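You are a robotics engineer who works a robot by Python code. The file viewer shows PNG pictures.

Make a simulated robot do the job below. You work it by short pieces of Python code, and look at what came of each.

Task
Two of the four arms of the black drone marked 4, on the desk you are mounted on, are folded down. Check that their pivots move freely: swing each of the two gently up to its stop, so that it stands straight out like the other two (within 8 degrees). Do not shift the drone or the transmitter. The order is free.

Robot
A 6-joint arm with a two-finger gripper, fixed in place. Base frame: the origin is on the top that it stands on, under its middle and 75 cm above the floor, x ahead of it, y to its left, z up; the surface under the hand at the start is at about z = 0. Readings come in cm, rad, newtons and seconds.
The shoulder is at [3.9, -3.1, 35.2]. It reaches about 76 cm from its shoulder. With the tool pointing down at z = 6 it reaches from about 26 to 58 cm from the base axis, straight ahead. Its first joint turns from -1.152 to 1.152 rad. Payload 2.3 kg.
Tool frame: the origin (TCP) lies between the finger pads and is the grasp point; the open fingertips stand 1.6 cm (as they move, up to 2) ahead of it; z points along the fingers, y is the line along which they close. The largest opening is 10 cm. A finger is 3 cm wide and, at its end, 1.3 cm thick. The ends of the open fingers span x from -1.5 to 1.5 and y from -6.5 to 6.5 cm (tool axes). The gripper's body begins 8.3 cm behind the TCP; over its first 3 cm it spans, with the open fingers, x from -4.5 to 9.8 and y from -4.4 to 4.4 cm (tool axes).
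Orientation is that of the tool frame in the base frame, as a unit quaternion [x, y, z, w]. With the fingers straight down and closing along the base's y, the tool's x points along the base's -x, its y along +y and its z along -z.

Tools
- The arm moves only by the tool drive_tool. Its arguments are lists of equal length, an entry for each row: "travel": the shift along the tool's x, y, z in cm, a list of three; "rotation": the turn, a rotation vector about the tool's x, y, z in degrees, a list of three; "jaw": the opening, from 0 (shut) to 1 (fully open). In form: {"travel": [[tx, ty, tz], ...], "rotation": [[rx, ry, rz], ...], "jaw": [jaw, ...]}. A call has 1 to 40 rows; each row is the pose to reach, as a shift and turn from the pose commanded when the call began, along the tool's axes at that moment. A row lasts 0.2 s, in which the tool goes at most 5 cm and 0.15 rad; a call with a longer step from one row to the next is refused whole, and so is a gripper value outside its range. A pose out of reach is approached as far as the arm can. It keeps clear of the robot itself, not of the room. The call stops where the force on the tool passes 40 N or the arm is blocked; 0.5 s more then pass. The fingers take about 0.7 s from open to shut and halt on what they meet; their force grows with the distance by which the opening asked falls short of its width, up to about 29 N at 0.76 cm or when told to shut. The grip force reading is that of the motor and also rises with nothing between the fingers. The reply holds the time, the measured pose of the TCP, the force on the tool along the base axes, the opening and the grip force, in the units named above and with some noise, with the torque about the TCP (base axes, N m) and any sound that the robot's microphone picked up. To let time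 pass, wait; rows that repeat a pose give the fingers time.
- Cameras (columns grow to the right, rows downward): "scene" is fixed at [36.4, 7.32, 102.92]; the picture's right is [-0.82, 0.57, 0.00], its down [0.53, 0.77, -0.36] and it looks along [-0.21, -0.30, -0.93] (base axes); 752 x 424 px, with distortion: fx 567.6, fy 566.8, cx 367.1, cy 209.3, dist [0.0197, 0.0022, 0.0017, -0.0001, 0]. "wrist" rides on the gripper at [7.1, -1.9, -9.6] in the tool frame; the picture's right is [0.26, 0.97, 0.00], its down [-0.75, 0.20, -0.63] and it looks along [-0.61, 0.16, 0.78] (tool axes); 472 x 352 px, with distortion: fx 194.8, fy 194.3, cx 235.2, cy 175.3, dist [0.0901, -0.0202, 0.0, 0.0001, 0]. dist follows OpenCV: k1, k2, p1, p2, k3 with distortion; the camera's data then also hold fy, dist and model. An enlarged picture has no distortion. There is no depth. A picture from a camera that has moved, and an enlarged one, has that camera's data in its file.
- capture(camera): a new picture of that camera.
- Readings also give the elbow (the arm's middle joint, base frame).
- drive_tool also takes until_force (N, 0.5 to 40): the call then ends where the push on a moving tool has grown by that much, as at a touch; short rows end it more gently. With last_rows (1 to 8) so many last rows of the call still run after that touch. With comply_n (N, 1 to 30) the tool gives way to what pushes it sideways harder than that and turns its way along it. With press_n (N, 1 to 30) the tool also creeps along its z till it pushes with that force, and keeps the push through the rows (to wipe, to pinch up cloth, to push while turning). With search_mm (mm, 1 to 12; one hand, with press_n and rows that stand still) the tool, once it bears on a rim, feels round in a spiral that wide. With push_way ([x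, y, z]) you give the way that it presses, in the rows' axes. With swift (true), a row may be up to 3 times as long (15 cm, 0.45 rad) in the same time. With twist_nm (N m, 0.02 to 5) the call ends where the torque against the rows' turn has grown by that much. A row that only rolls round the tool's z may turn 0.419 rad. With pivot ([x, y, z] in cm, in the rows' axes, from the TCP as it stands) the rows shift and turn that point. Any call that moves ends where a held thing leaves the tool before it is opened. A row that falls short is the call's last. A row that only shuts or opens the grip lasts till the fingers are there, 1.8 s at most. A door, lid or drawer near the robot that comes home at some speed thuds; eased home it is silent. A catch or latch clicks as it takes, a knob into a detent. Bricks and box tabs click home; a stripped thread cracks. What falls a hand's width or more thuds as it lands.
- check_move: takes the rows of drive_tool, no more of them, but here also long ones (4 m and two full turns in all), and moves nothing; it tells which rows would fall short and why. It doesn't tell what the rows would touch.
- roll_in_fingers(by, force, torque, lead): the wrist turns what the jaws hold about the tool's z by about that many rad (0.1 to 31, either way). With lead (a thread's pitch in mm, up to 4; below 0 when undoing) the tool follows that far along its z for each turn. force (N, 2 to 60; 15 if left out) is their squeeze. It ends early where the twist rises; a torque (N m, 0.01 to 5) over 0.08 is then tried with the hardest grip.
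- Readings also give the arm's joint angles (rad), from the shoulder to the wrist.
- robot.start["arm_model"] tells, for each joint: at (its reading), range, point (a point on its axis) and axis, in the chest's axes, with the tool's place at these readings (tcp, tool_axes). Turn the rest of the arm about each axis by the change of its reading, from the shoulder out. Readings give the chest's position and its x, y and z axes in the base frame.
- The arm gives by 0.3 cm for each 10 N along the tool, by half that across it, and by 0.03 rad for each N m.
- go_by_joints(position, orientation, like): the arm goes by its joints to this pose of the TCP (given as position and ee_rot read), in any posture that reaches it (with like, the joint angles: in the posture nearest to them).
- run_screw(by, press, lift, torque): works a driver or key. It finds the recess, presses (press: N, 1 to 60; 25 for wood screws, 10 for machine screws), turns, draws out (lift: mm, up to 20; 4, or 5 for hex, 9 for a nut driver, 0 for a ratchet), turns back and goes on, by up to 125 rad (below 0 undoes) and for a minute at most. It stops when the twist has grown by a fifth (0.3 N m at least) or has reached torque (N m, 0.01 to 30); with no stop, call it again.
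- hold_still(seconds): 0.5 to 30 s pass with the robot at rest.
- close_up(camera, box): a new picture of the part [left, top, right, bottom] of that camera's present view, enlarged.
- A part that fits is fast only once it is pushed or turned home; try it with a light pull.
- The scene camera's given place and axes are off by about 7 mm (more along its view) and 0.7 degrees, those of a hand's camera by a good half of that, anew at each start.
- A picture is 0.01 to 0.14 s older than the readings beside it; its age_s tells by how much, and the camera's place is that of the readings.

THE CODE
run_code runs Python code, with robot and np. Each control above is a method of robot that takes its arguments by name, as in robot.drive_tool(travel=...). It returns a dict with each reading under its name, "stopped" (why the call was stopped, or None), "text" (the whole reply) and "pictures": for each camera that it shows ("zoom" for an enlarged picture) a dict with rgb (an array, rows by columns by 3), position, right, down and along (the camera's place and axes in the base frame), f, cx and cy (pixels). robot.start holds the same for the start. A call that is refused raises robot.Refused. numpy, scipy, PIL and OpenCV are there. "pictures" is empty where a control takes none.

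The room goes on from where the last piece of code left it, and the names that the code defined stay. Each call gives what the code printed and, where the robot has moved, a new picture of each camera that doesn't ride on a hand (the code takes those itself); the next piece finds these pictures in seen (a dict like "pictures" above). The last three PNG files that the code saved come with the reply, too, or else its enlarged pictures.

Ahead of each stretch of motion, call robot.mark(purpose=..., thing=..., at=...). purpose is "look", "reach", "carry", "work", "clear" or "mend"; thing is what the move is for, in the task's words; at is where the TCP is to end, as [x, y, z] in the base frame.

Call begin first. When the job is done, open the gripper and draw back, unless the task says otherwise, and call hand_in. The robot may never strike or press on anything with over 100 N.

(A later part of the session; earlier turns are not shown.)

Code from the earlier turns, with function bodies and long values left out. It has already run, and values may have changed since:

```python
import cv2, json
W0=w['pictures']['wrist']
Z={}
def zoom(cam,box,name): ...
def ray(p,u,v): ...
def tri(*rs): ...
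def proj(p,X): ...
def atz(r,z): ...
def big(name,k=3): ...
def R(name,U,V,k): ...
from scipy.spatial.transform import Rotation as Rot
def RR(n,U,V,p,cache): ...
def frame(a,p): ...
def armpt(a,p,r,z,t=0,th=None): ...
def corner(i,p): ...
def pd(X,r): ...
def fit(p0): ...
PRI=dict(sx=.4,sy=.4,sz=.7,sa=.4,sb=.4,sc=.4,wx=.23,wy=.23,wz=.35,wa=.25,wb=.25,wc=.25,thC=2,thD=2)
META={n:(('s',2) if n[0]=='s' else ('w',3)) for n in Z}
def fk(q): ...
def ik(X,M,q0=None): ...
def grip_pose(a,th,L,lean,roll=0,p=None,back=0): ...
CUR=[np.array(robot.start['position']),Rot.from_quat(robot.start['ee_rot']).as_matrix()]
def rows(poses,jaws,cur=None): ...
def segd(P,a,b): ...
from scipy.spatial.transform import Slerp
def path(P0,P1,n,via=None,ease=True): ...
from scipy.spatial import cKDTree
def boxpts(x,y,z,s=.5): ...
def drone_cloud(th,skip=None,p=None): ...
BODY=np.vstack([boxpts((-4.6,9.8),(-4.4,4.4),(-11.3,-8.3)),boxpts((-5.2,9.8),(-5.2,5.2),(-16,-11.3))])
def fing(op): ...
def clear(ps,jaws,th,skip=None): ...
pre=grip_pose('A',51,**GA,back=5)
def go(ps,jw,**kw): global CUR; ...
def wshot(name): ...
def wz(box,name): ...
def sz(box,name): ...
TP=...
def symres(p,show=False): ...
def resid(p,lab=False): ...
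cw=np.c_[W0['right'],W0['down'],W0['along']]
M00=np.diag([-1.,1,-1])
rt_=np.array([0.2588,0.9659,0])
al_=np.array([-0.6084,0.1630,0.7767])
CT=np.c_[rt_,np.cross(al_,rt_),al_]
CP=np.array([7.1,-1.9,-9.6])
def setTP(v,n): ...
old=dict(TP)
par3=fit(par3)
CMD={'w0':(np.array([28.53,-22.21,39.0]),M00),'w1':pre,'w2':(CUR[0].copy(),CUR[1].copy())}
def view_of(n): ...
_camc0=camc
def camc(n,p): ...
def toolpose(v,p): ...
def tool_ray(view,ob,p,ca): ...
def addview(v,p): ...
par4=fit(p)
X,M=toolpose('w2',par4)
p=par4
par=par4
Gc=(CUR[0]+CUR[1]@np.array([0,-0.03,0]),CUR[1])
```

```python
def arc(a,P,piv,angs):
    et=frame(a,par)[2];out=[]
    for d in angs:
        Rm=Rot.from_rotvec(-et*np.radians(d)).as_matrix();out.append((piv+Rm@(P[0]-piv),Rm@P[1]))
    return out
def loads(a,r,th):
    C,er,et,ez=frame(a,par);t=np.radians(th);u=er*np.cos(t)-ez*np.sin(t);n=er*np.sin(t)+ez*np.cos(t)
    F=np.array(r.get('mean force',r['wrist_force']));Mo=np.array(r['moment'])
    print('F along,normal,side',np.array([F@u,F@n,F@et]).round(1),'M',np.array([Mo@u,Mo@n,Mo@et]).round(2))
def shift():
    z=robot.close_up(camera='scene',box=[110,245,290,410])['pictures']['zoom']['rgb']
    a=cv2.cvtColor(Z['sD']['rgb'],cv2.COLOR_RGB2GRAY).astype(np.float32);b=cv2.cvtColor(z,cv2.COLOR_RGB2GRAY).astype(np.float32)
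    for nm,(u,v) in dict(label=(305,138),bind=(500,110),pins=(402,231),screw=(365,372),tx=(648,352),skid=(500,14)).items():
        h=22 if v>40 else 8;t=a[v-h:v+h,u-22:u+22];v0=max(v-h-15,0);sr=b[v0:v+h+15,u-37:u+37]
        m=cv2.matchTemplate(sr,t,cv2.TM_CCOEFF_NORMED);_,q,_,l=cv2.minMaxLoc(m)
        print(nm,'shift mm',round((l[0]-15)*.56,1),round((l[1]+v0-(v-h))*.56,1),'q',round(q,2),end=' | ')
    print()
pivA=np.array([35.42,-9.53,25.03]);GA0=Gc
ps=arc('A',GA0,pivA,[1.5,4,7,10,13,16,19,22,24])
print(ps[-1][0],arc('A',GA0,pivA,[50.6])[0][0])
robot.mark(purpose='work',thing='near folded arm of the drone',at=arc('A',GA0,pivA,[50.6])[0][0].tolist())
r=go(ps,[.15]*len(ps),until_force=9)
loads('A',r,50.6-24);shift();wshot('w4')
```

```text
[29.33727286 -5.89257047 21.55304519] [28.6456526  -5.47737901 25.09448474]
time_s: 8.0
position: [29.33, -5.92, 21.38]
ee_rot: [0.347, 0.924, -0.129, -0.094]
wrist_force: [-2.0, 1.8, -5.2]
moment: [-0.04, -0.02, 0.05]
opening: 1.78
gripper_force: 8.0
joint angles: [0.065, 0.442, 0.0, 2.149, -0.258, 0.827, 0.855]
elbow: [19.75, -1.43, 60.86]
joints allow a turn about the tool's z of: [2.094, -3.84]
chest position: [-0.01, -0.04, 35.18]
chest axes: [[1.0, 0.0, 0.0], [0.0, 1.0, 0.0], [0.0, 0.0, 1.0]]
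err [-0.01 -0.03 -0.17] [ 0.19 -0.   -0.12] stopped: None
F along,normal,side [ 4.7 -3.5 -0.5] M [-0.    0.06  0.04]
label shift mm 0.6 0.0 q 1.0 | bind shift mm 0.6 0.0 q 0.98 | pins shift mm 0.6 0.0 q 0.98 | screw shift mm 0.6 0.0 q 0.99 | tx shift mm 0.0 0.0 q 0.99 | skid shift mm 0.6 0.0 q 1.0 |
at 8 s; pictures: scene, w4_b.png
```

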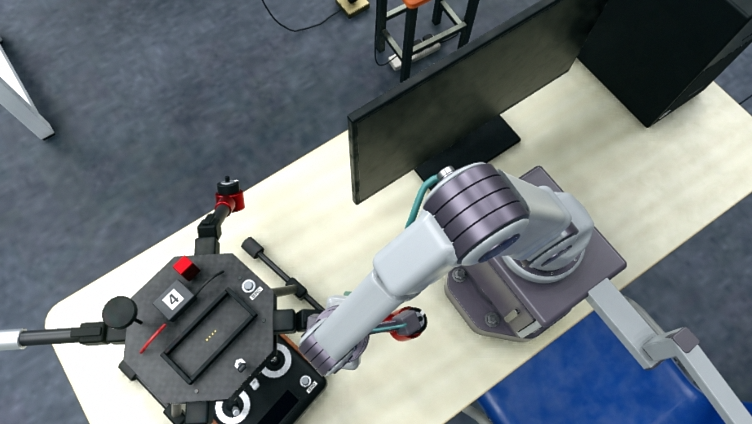

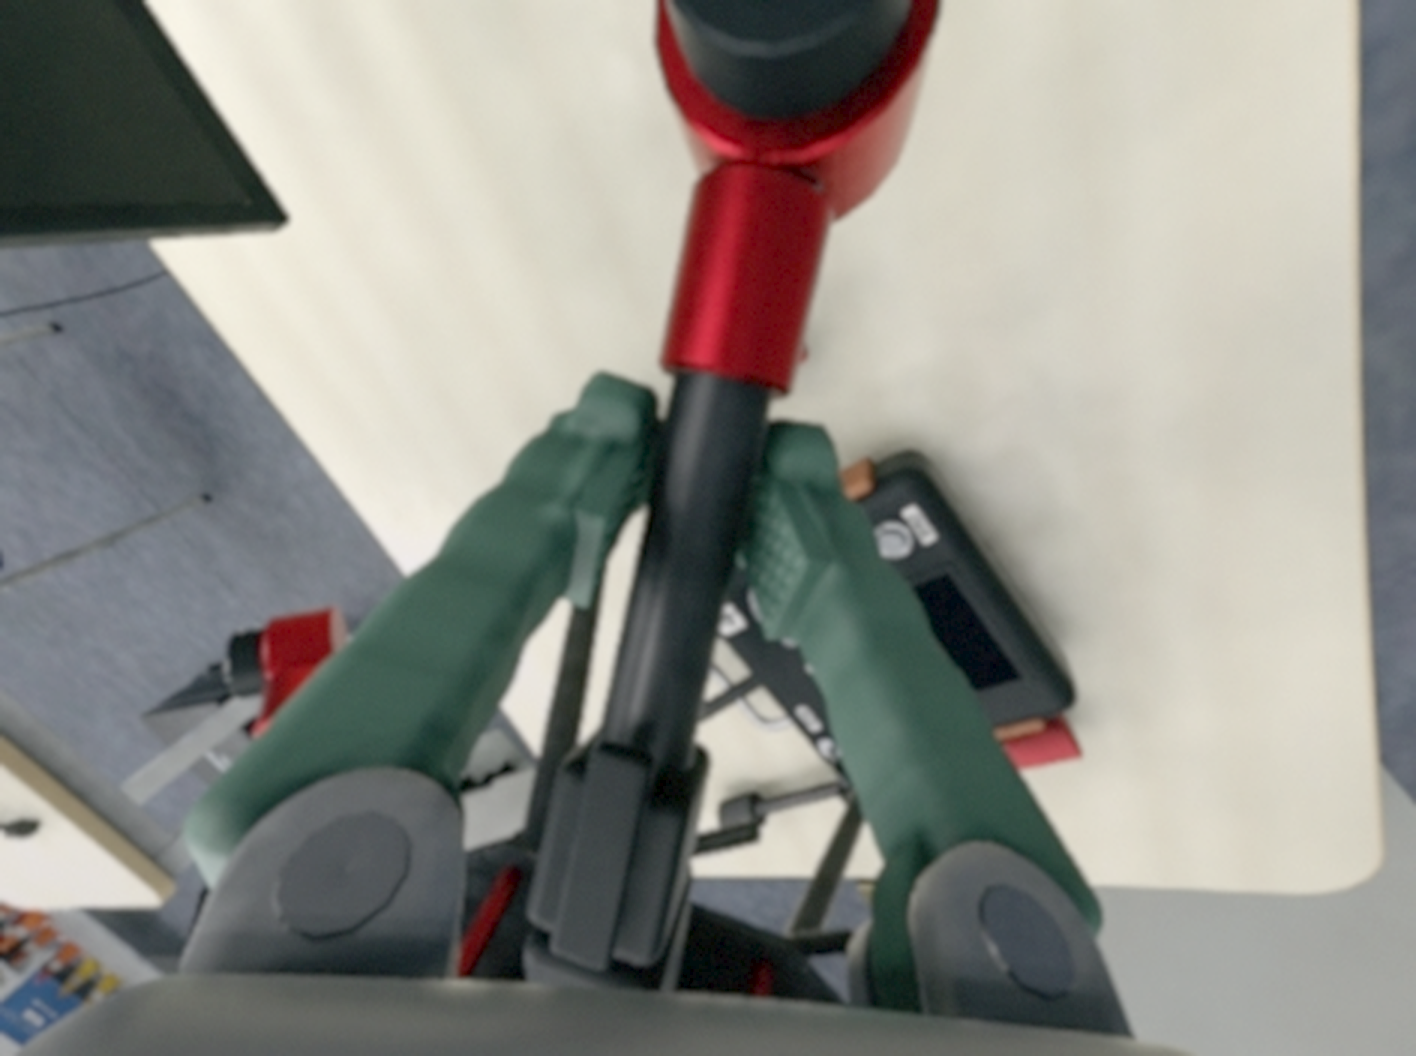

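```python
def un(a,th):
    C,er,et,ez=frame(a,par);t=np.radians(th);return er*np.cos(t)-ez*np.sin(t),er*np.sin(t)+ez*np.cos(t)
pivA2=pivA+0.15*un('A',38)[1]
P1=(CUR[0]+0.07*un('A',26)[0],CUR[1])
ps=arc('A',P1,pivA2,[2,5,8,11,14,17,20,22.5])
r=go(ps,[.15]*len(ps),until_force=9)
loads('A',r,4);shift();wshot('w5')
```

```text
time_s: 10.0
position: [28.57, -5.38, 24.44]
ee_rot: [0.308, 0.904, -0.091, -0.282]
wrist_force: [1.4, -1.0, 0.4]
moment: [-0.03, 0.01, -0.04]
opening: 1.78
gripper_force: 7.3
joint angles: [0.138, 0.571, 0.0, 1.864, -0.072, 1.307, 0.559]
elbow: [23.08, -3.28, 58.77]
joints allow a turn about the tool's z of: [2.443, -3.491]
chest position: [-0.01, -0.04, 35.18]
chest axes: [[1.0, 0.0, 0.0], [0.0, 1.0, 0.0], [0.0, 0.0, 1.0]]
err [ 0.02  0.04 -0.06] [ 0.29  0.04 -0.05] stopped: None
F along,normal,side [-1.7  0.3  0.1] M [ 0.03 -0.04  0.01]
label shift mm 0.6 0.0 q 0.97 | bind shift mm 0.6 0.6 q 0.94 | pins shift mm 0.6 0.6 q 0.93 | screw shift mm 0.6 0.0 q 0.97 | tx shift mm 0.0 0.0 q 0.99 | skid shift mm 0.6 0.0 q 1.0 |
at 10 s; pictures: scene, w5_b.png
```

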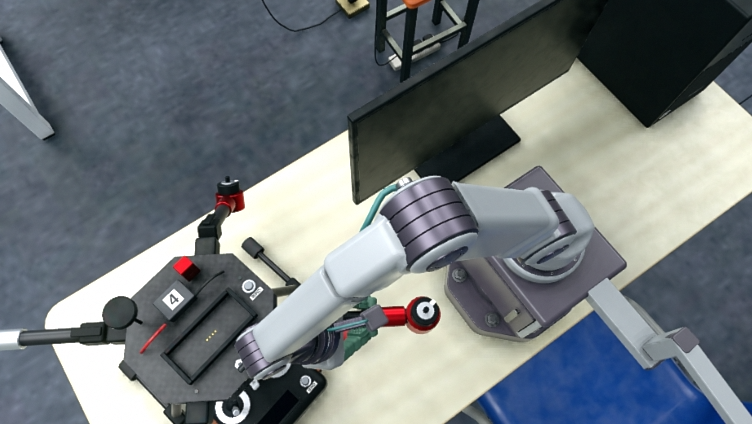

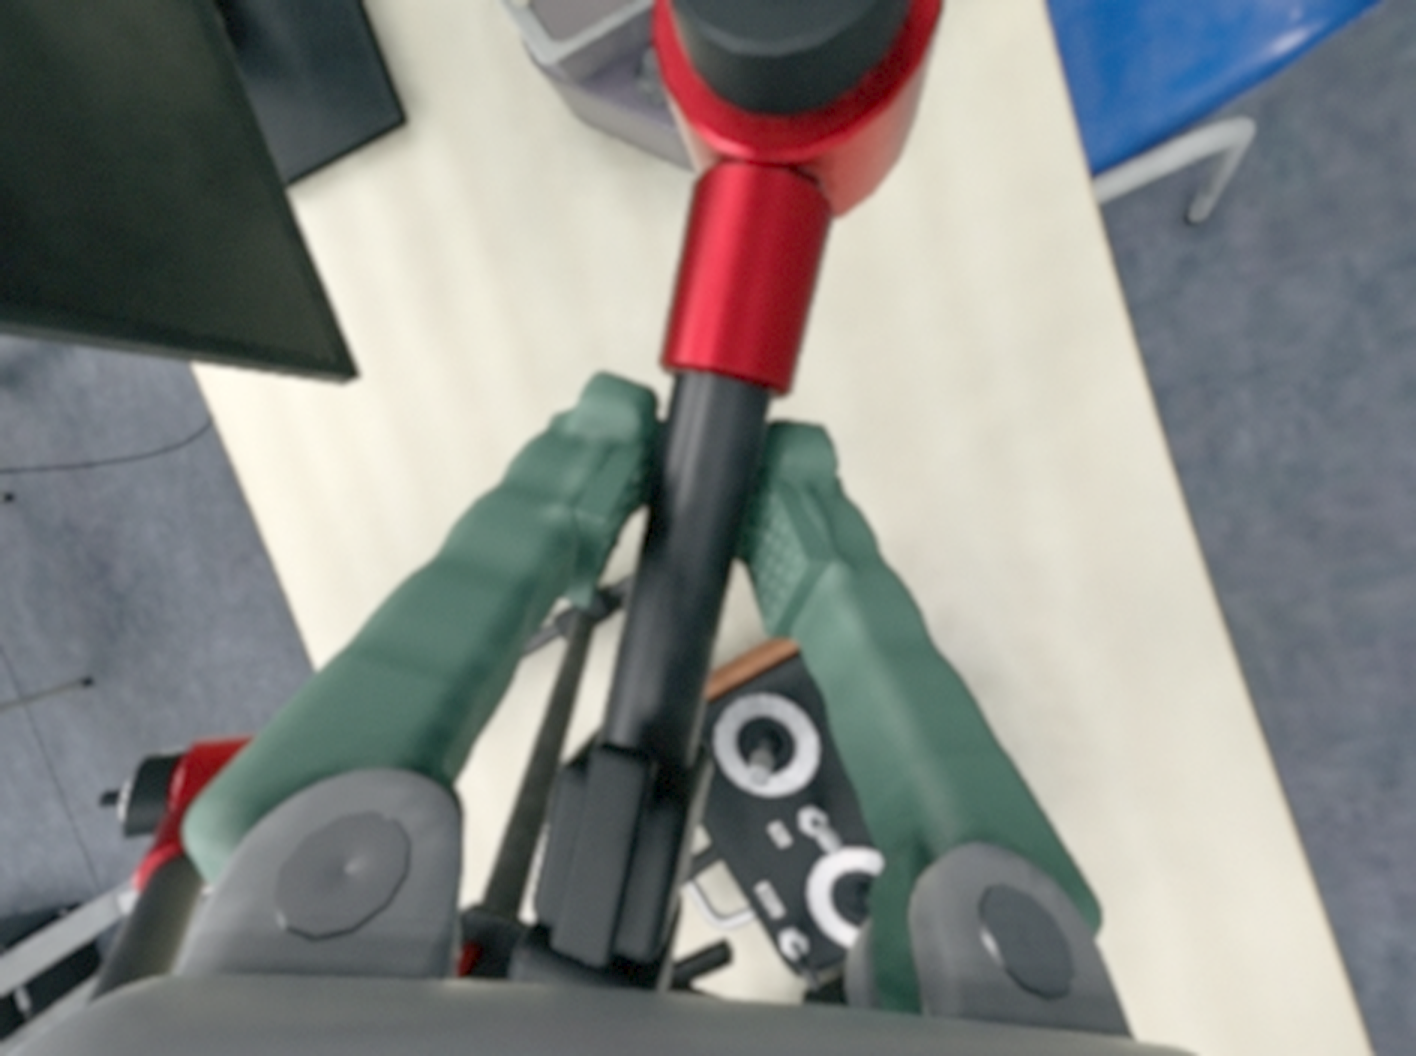

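```python
P2=(CUR[0]-0.02*un('A',4)[0],CUR[1])
ps=arc('A',P2,pivA2,np.cumsum([1,1,.8,.7,.6,.6,.6,.6,.6,.6,.6]))
r=go(ps,[.15]*len(ps),until_force=4)
loads('A',r,0);shift();wshot('w6')
print('turned',np.degrees(Rot.from_matrix(CUR[1]@GA0[1].T).magnitude()))
sz([330,275,460,350],'s6')
```

```text
time_s: 11.9
position: [28.56, -5.41, 24.8]
ee_rot: [0.3, 0.897, -0.084, -0.315]
wrist_force: [1.0, -0.4, -0.7]
moment: [-0.02, -0.01, -0.02]
opening: 1.76
gripper_force: 6.9
joint angles: [0.148, 0.607, 0.0, 1.81, -0.054, 1.388, 0.524]
elbow: [23.79, -3.78, 58.01]
joints allow a turn about the tool's z of: [2.443, -3.491]
chest position: [-0.01, -0.04, 35.18]
chest axes: [[1.0, 0.0, 0.0], [0.0, 1.0, 0.0], [0.0, 0.0, 1.0]]
heard: click
stopped in row 7: the force on the tool changed by as much as was asked; the commanded pose now lies on the row's line, as far along as the tool got
err [ 0.    0.01 -0.76] [-1.61 -3.08 -0.06] stopped: stopped in row 7: the force on the tool changed by as much as was asked; the commanded pose now lies on the row's line, as far along as the tool got
F along,normal,side [-1.1 -0.7 -0.2] M [ 0.01 -0.02  0.02]
label shift mm 0.6 0.0 q 0.97 | bind shift mm 0.6 0.6 q 0.94 | pins shift mm 0.6 0.6 q 0.93 | screw shift mm 0.6 0.0 q 0.97 | tx shift mm 0.0 0.0 q 0.99 | skid shift mm 0.6 0.0 q 1.0 | 
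turned 50.73310239577458
at 12 s; pictures: scene, w6_b.png, s6_b.png
```

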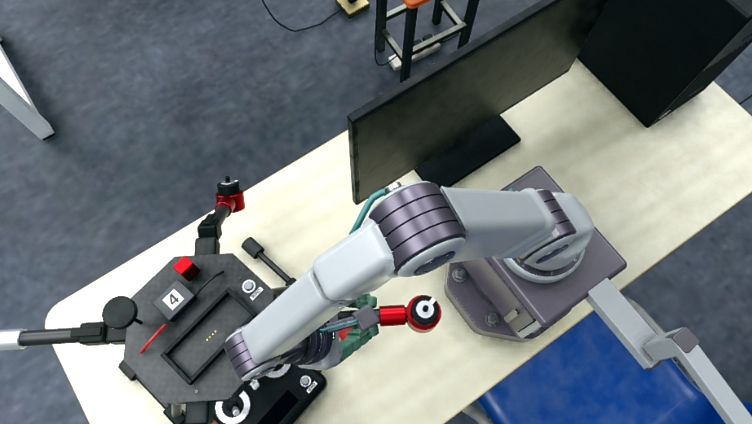

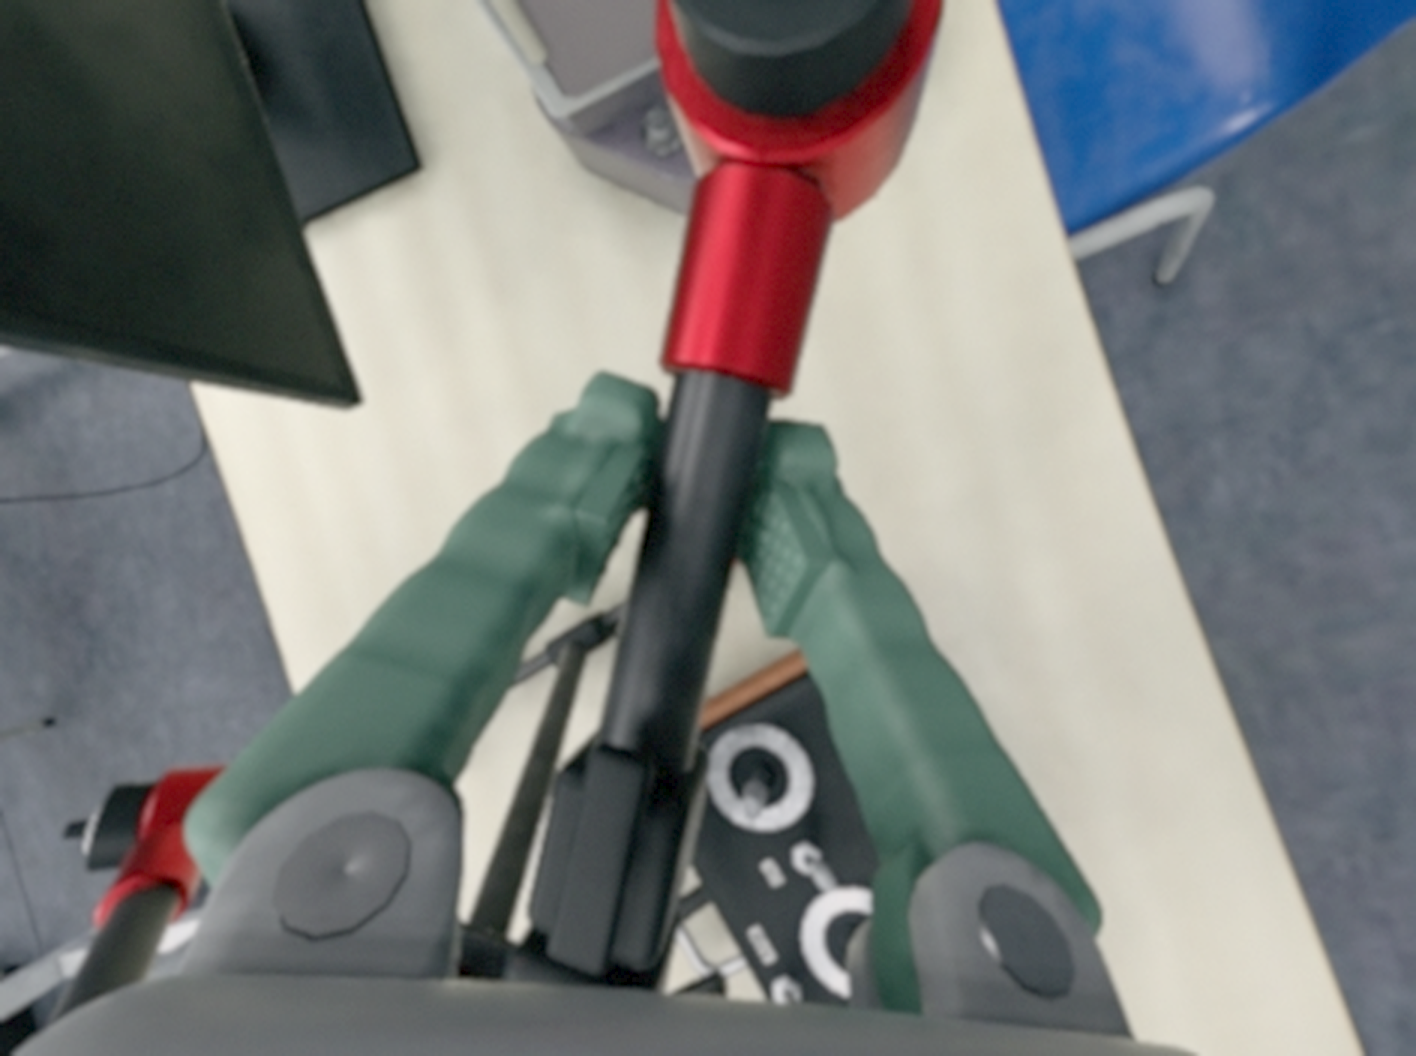

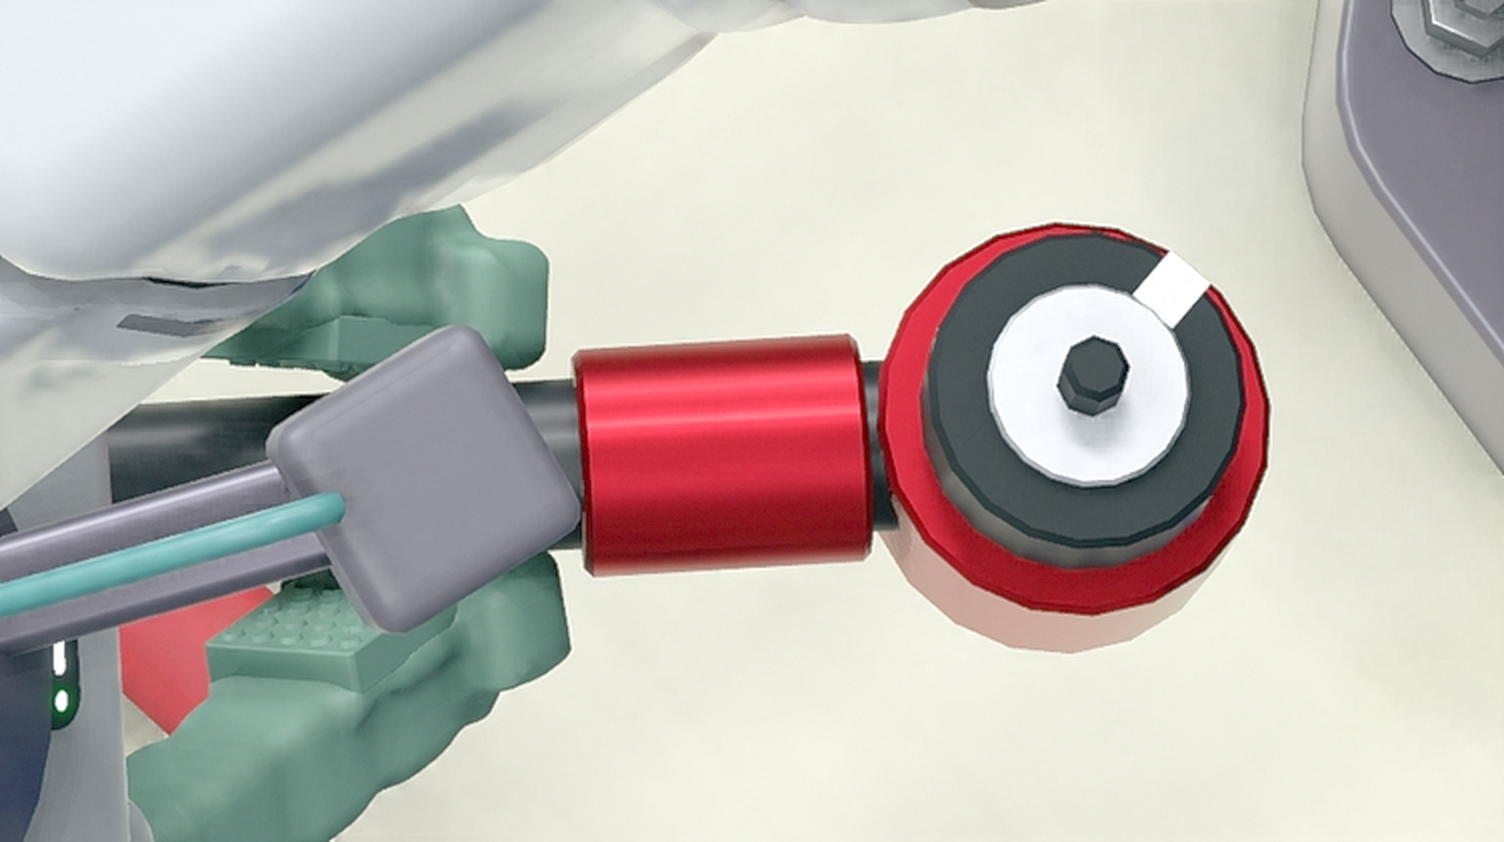

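```python
ca={}
Xm,e=tri(ray(Z['w4'],(287+.5)/3-.5,(218+.5)/3-.5),ray(Z['w5'],(358+.5)/3-.5,(376+.5)/3-.5),RR('S0',356,204,par,ca));print('monitor corner',Xm.round(1),e)
o,d=RR('S0',352,121,par,ca);t=np.linalg.lstsq(d[:2,None],(Xm-o)[:2],rcond=None)[0][0];Xt=o+d*t;print('top',Xt.round(1))
monc=boxpts((-10,Xm[0]+.3),(Xm[1]-2.5,Xm[1]),(Xm[2],Xt[2]),1.0);MT=cKDTree(monc)
GB=dict(L=7.6,lean=36,roll=10)
for lean,roll in [(33,10),(36,0),(36,10),(36,20),(39,10)]:
    X,M=grip_pose('B',50.6,7.6,lean,roll);q=ik(X,M);pt=fk(q)[2]
    print(lean,roll,q.round(2),round(segd(monc,pt[1],pt[3]),1),round(segd(monc,pt[3],pt[5]),1),[clear([grip_pose('B',th,7.6,lean,roll)],[.2],dict(A=0,B=th),'B') for th in (50,0)])
```

```text
monitor corner [ 15.9 -25.7   7.2] [0.29, 0.08, 0.36]
top [ 16.2 -25.9  36.7]
33 10 [ 0.85  0.81 -0.    1.5   0.45  0.83 -2.07] 15.0 13.4 [[(0.5, 2.6)], [(0.5, 1.9)]]
36 0 [ 0.81  0.88  0.    1.32  0.29  1.03 -2.  ] 14.1 14.4 [[(0.4, 2.3)], [(0.4, 1.2)]]
36 10 [ 0.83  0.8  -0.    1.51  0.39  0.8  -2.  ] 15.4 13.9 [[(0.5, 2.2)], [(0.5, 1.3)]]
36 20 [ 0.83  0.73 -0.    1.69  0.54  0.58 -2.05] 16.4 12.8 [[(0.4, 2.1)], [(0.4, 1.6)]]
39 10 [ 0.8   0.79  0.    1.52  0.32  0.78 -1.93] 15.8 14.5 [[(0.4, 1.8)], [(0.4, 0.8)]]
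at 12 s; pictures: none, as the robot has not moved
```

```python
GB=dict(L=7.7,lean=27,roll=8)
X,M=grip_pose('B',50.6,**GB);q=ik(X,M);pt=fk(q)[2];print(q.round(2),segd(monc,pt[1],pt[3]),segd(monc,pt[3],pt[5]),[clear([grip_pose('B',th,**GB)],[.2],dict(A=0,B=th),'B') for th in (50,0)])
def bez(P0,c1,c2,P1,n,r0=0.12):
    tt=np.linspace(0,1,400);B=np.array([(1-t)**3*P0[0]+3*t*(1-t)**2*c1+3*t*t*(1-t)*c2+t**3*P1[0] for t in tt])
    L=np.r_[0,np.cumsum(np.linalg.norm(np.diff(B,axis=0),axis=1))];L/=L[-1]
    sl=Slerp([0,1],Rot.from_matrix([P0[1],P1[1]]));out=[]
    for s_ in np.linspace(0,1,n+1)[1:]:
        s_=.4*s_+.6*(3*s_**2-2*s_**3);i=min(np.searchsorted(L,s_),399)
        f=np.clip((s_-r0)/(1-r0),0,1);out.append((B[i],sl(f).as_matrix()))
    return out
preB=grip_pose('B',50.5,**GB,back=5)
P0=(CUR[0].copy(),CUR[1].copy())
out1=[(P0[0],P0[1])]*2+[(P0[0]-P0[1][:,2]*d+np.array([0,0,.3*d]),P0[1]) for d in (1.0,2.8)]
c1=out1[-1][0]-P0[1][:,2]*3+np.array([-3,-3,8]);c2=preB[0]-preB[1][:,2]*4+np.array([-2,6,10])
ps=out1+bez(out1[-1],c1,c2,preB,22,0.05);jw=[.35,.5]+[.55]*(len(ps)-2)
print(clear(ps,jw,dict(A=0,B=50.5)))
print([round(float(MT.query(BODY@M.T+X)[0].min()),1) for X,M in ps])
print(np.array([X for X,M in ps]).round(1)[::2])
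print(max(np.linalg.norm(a[0]-b[0]) for a,b in zip(ps,ps[1:])),max(Rot.from_matrix(a[1]@b[1].T).magnitude() for a,b in zip(ps,ps[1:])))
print(robot.check_move(**rows(ps,jw))['text'])
```

```text
[ 0.89  0.86 -0.    1.44  0.54  0.94 -2.17] 13.799033017098116 12.509662047560921 [[(0.5, 3.4)], [(0.5, 3.2)]]
[(0.5, 2.2), (1.2, 2.2), (1.5, 3.3), (1.6, 3.8), (1.3, 4.1), (1.1, 4.7), (1.6, 6.0), (2.4, 7.4), (3.0, 8.6), (3.5, 9.9), (4.3, 11.1), (5.3, 12.1), (6.1, 12.7), (6.9, 12.6), (6.6, 12.5), (6.3, 12.3), (5.4, 11.9), (4.5, 11.6), (3.8, 11.2), (3.2, 10.9), (2.9, 10.7), (2.4, 10.4), (2.1, 9.6), (2.0, 8.9), (2.2, 8.5), (2.4, 8.1)]
[22.5, 22.5, 22.9, 23.6, 23.3, 23.0, 22.4, 21.7, 20.6, 19.2, 17.4, 15.4, 13.5, 11.9, 10.9, 9.8, 8.3, 7.0, 6.4, 6.9, 7.9, 9.6, 10.9, 11.8, 12.3, 12.7]
[[ 28.6  -5.4  24.8]
 [ 29.2  -5.4  25.9]
 [ 30.2  -5.8  28.6]
 [ 30.1  -6.9  30.6]
 [ 30.1  -9.2  32.7]
 [ 30.5 -12.5  34.2]
 [ 31.1 -16.4  34.9]
 [ 31.9 -20.7  34.5]
 [ 32.8 -24.6  33.3]
 [ 33.8 -28.1  31.3]
 [ 34.6 -30.7  28.9]
 [ 35.4 -32.4  26.4]
 [ 35.9 -33.4  24.4]]
2.250054868497428 0.11822133729262678
every row is in reach
at 12 s; pictures: scene
```

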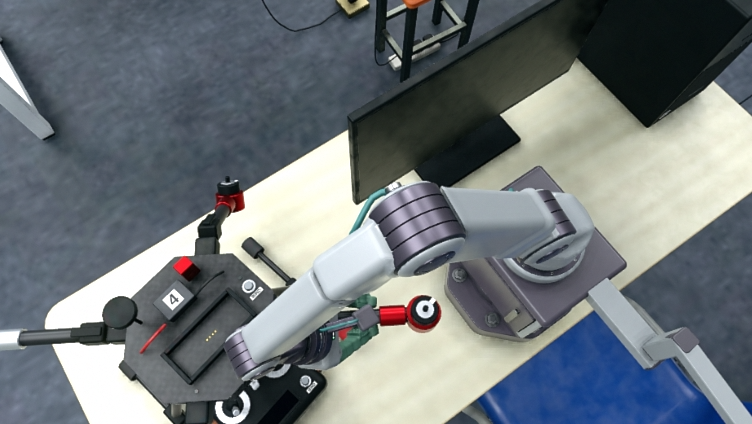

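```python
up=-P0[1][:,2]+np.array([0,0,.6])+np.array([-.25,.1,0]);up/=np.linalg.norm(up)
out1=[(P0[0],P0[1])]*2+[(P0[0]+up*d,P0[1]) for d in (0.8,2.4,4.4,6)]
jw=[.35,.5,.55,.55,.55,.55]
print(up,clear(out1,jw,dict(A=0,B=50.5)))
robot.mark(purpose='clear',thing='near arm of the drone',at=out1[-1][0].tolist())
r=go(out1,jw);RD=[(np.array(r['position'])-CUR[0],Rot.from_matrix(Rot.from_quat(r['ee_rot']).as_matrix()@CUR[1].T).as_rotvec())]
shift();wshot('w7');sz([330,275,460,350],'s7')
ca={};o,d=RR('s6',1097,366,par,ca)
for th in (-2,0,2,5,8): print(th,(proj(camc('s7',par),armpt('A',par,par['rm'],par['zt'],th=th))*2+.5).round())
```

```text
[0.25412634 0.04298312 0.96621543] [(0.5, 2.2), (1.2, 2.2), (1.4, 3.0), (1.4, 4.2), (1.5, 5.0), (2.5, 5.9)]
time_s: 13.8
position: [30.09, -5.12, 30.77]
ee_rot: [0.299, 0.895, -0.082, -0.32]
wrist_force: [-0.2, 0.7, -0.1]
moment: [-0.02, 0.03, -0.01]
opening: 5.43
gripper_force: 0.1
joint angles: [0.138, 0.538, 0.0, 1.651, -0.044, 1.623, 0.518]
elbow: [22.43, -3.29, 59.39]
joints allow a turn about the tool's z of: [2.443, -3.491]
chest position: [-0.01, -0.04, 35.18]
chest axes: [[1.0, 0.0, 0.0], [0.0, 1.0, 0.0], [0.0, 0.0, 1.0]]
err [0.01 0.03 0.17] [ 0.39  0.53 -0.09] stopped: None
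label shift mm 0.6 0.0 q 0.97 | bind shift mm 0.6 0.6 q 0.94 | pins shift mm 1.1 -3.9 q 0.32 | screw shift mm 0.6 0.0 q 0.97 | tx shift mm 0.0 0.0 q 0.94 | skid shift mm 0.6 0.0 q 1.0 | 
-2 [[1079.  353.]]
0 [[1088.  362.]]
2 [[1095.  371.]]
5 [[1102.  385.]]
8 [[1104.  399.]]
at 14 s; pictures: scene, w7_b.png, s7_b.png
```

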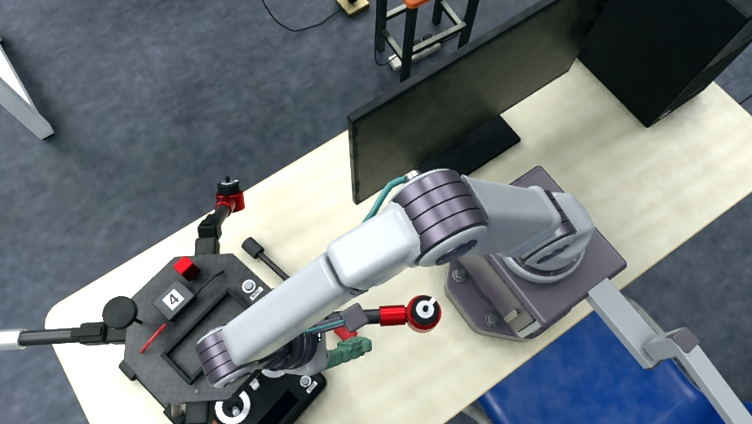

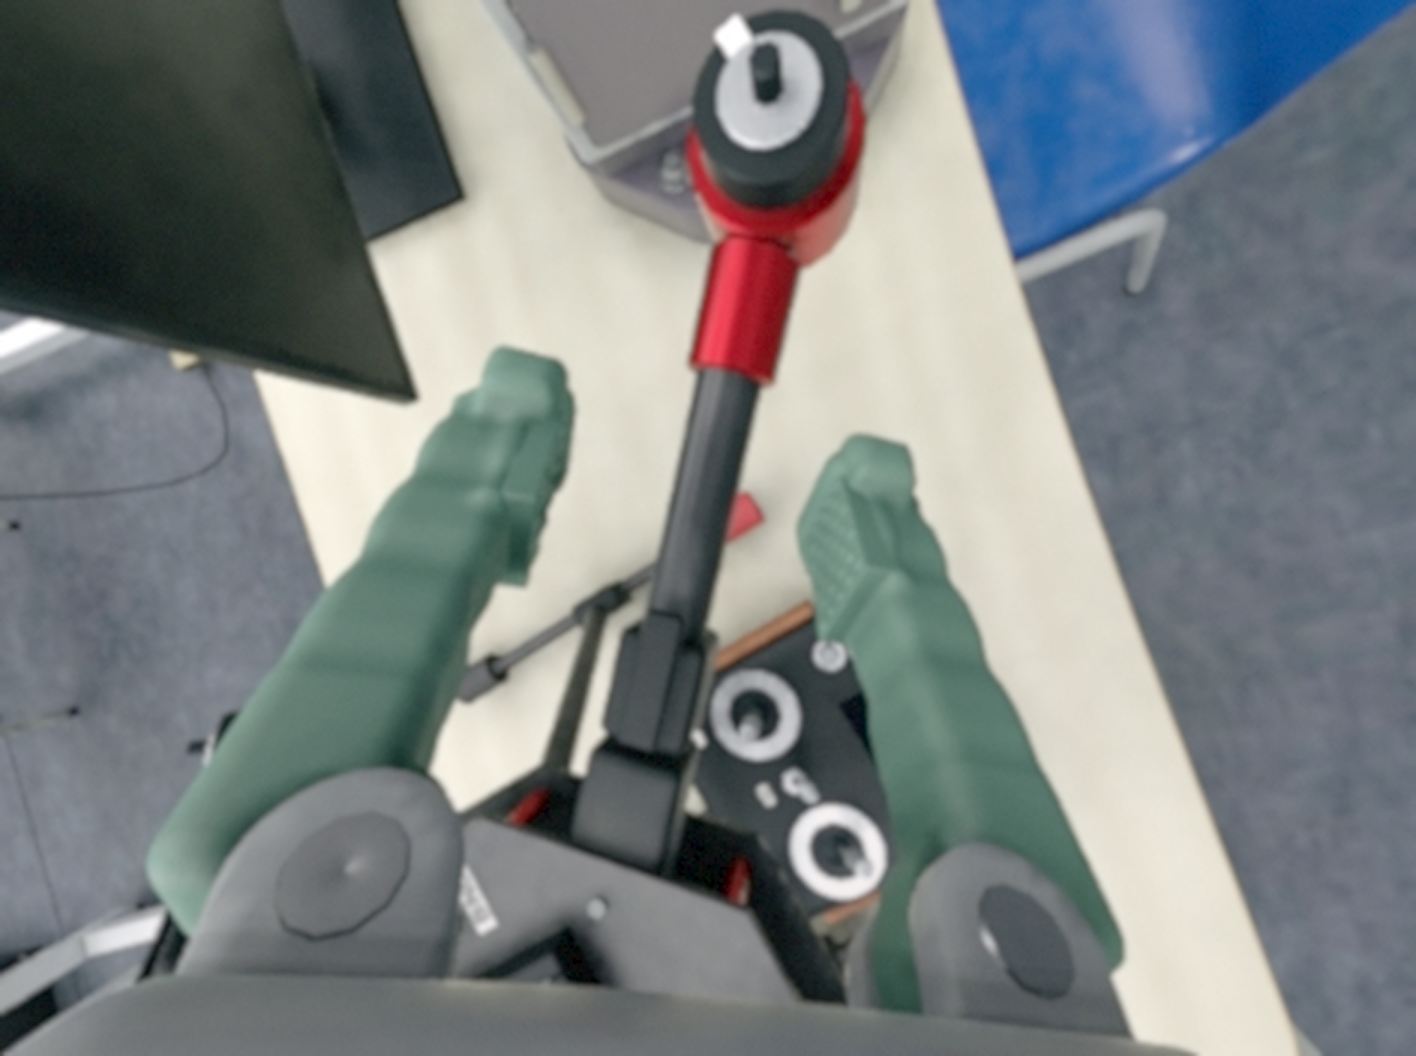

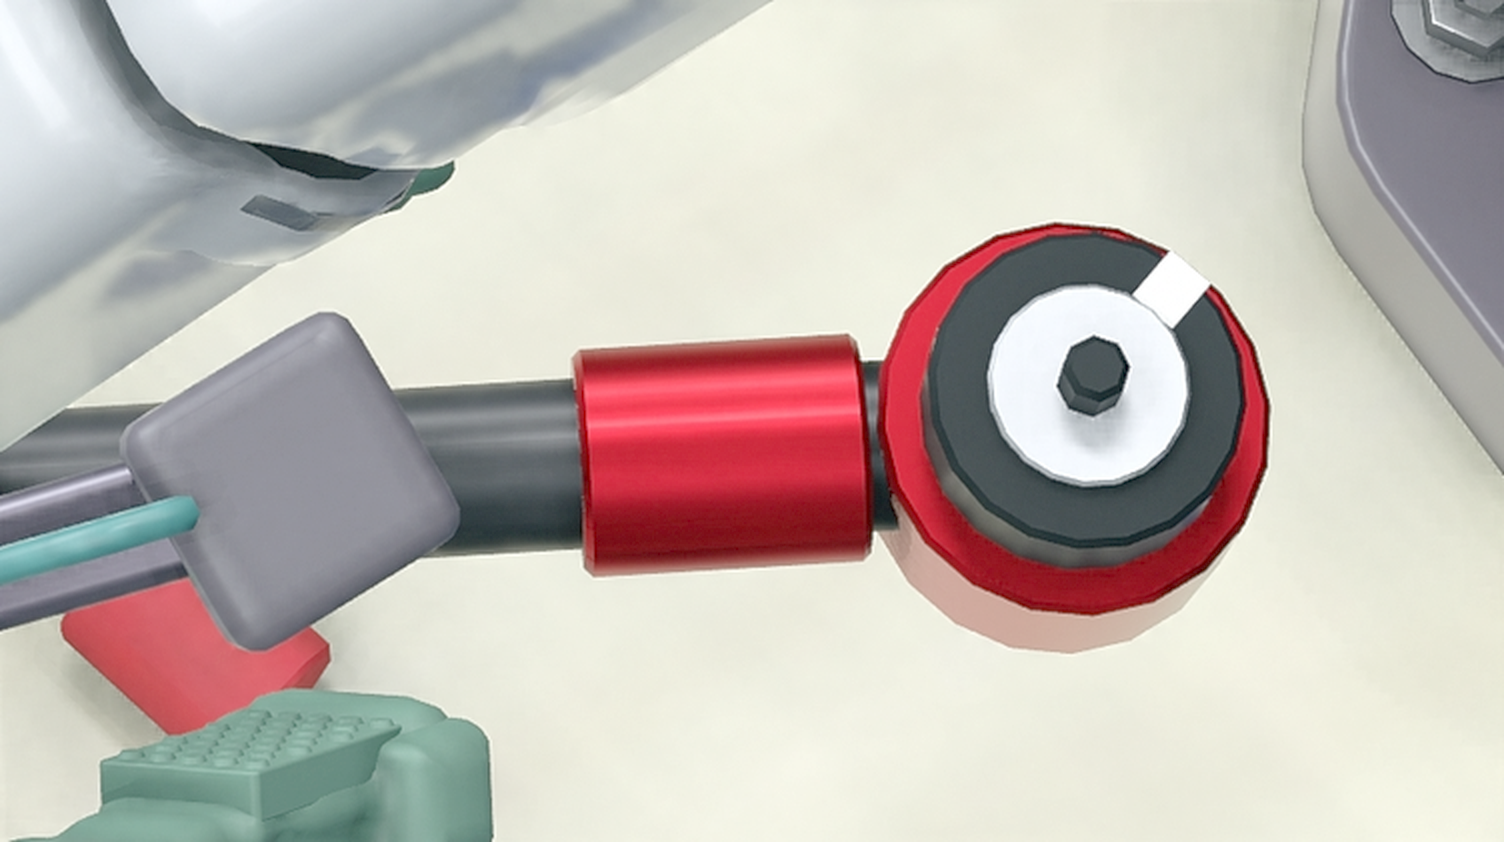

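```python
def cam_tool(n):
    c=Z[n];Mc=np.c_[c['right'],c['down'],c['along']];M=Mc@CT.T;M=Rot.from_matrix(M).as_matrix();return np.array(c['position'])-M@CP,M
def offs(r,n):
    o=[]
    for X,M in [(np.array(r['position']),Rot.from_quat(r['ee_rot']).as_matrix()),cam_tool(n),fk(r['joint angles'])[:2]]:
        o.append(np.r_[X-CUR[0],np.degrees(Rot.from_matrix(M@CUR[1].T).as_rotvec())])
    return np.array(o)
o=offs(r,'w7');print(o.round(2));m=o[:2].mean(0)*.8
CUR=[CUR[0]+m[:3],Rot.from_rotvec(np.radians(m[3:])).as_matrix()@CUR[1]]
P0=(CUR[0].copy(),CUR[1].copy())
c1=P0[0]+np.array([-1,-5,7]);c2=preB[0]-preB[1][:,2]*4+np.array([-2,6,10])
ps=bez(P0,c1,c2,preB,20,0.0);jw=[.55]*len(ps)
cl=clear(ps,jw,dict(A=0,B=50.5));print(cl)
mc=[round(float(MT.query(BODY@M.T+X)[0].min()),1) for X,M in ps];print(mc)
st=max(Rot.from_matrix(a[1]@b[1].T).magnitude() for a,b in zip(ps,ps[1:]));print(st)
ck=robot.check_move(**rows(ps,jw))['text'];print(ck)
if min(c[0] for c in cl)>=1.8 and min(mc)>5 and st<.149 and 'every' in ck:
    robot.mark(purpose='reach',thing='far folded arm of the drone',at=grip_pose('B',50.5,**GB)[0].tolist())
    r=go(ps,jw);wshot('w8');print(offs(r,'w8').round(2))
    wz([180,20,350,150],'w8a');wz([150,130,320,270],'w8b')
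```

```text
[[ 0.01  0.03  0.17  0.39  0.53 -0.09]
 [ 0.1   0.06  0.04  0.27  0.42 -0.04]
 [ 0.04 -0.02  0.12  0.3   0.43  0.05]]
[(2.8, 6.7), (3.2, 7.7), (3.8, 8.6), (4.0, 9.6), (4.4, 10.8), (5.0, 11.8), (5.8, 12.7), (6.6, 13.0), (7.1, 12.9), (6.7, 12.7), (6.2, 12.3), (5.1, 11.9), (4.2, 11.5), (3.5, 11.1), (3.1, 10.8), (2.6, 10.6), (2.1, 9.8), (2.0, 9.1), (2.2, 8.5), (2.4, 8.1)]
[23.5, 22.9, 22.0, 20.8, 19.2, 17.2, 15.1, 13.2, 11.7, 10.6, 9.3, 7.5, 6.5, 6.7, 7.5, 9.2, 10.6, 11.7, 12.3, 12.7]
0.12369593812439929
every row is in reach
time_s: 18.2
position: [35.87, -33.89, 23.52]
ee_rot: [-0.444, 0.872, 0.054, 0.2]
wrist_force: [-0.3, -0.7, 0.5]
moment: [-0.01, 0.02, 0.0]
opening: 5.43
gripper_force: 0.0
joint angles: [0.93, 0.778, 0.0, 1.384, 0.48, 1.07, -2.126]
elbow: [16.3, -21.95, 54.35]
joints allow a turn about the tool's z of: [5.061, -0.873]
chest position: [-0.01, -0.04, 35.18]
chest axes: [[1.0, 0.0, 0.0], [0.0, 1.0, 0.0], [0.0, 0.0, 1.0]]
err [-0.18 -0.22 -0.21] [-0.08  0.43  0.11] stopped: None
[[-0.18 -0.22 -0.21 -0.08  0.43  0.11]
 [-0.01 -0.18 -0.02 -0.2   0.1  -0.03]
 [-0.1  -0.16 -0.06 -0.18  0.23  0.13]]
at 18 s; pictures: scene, w8_b.png, w8a_b.png, w8b_b.png
```

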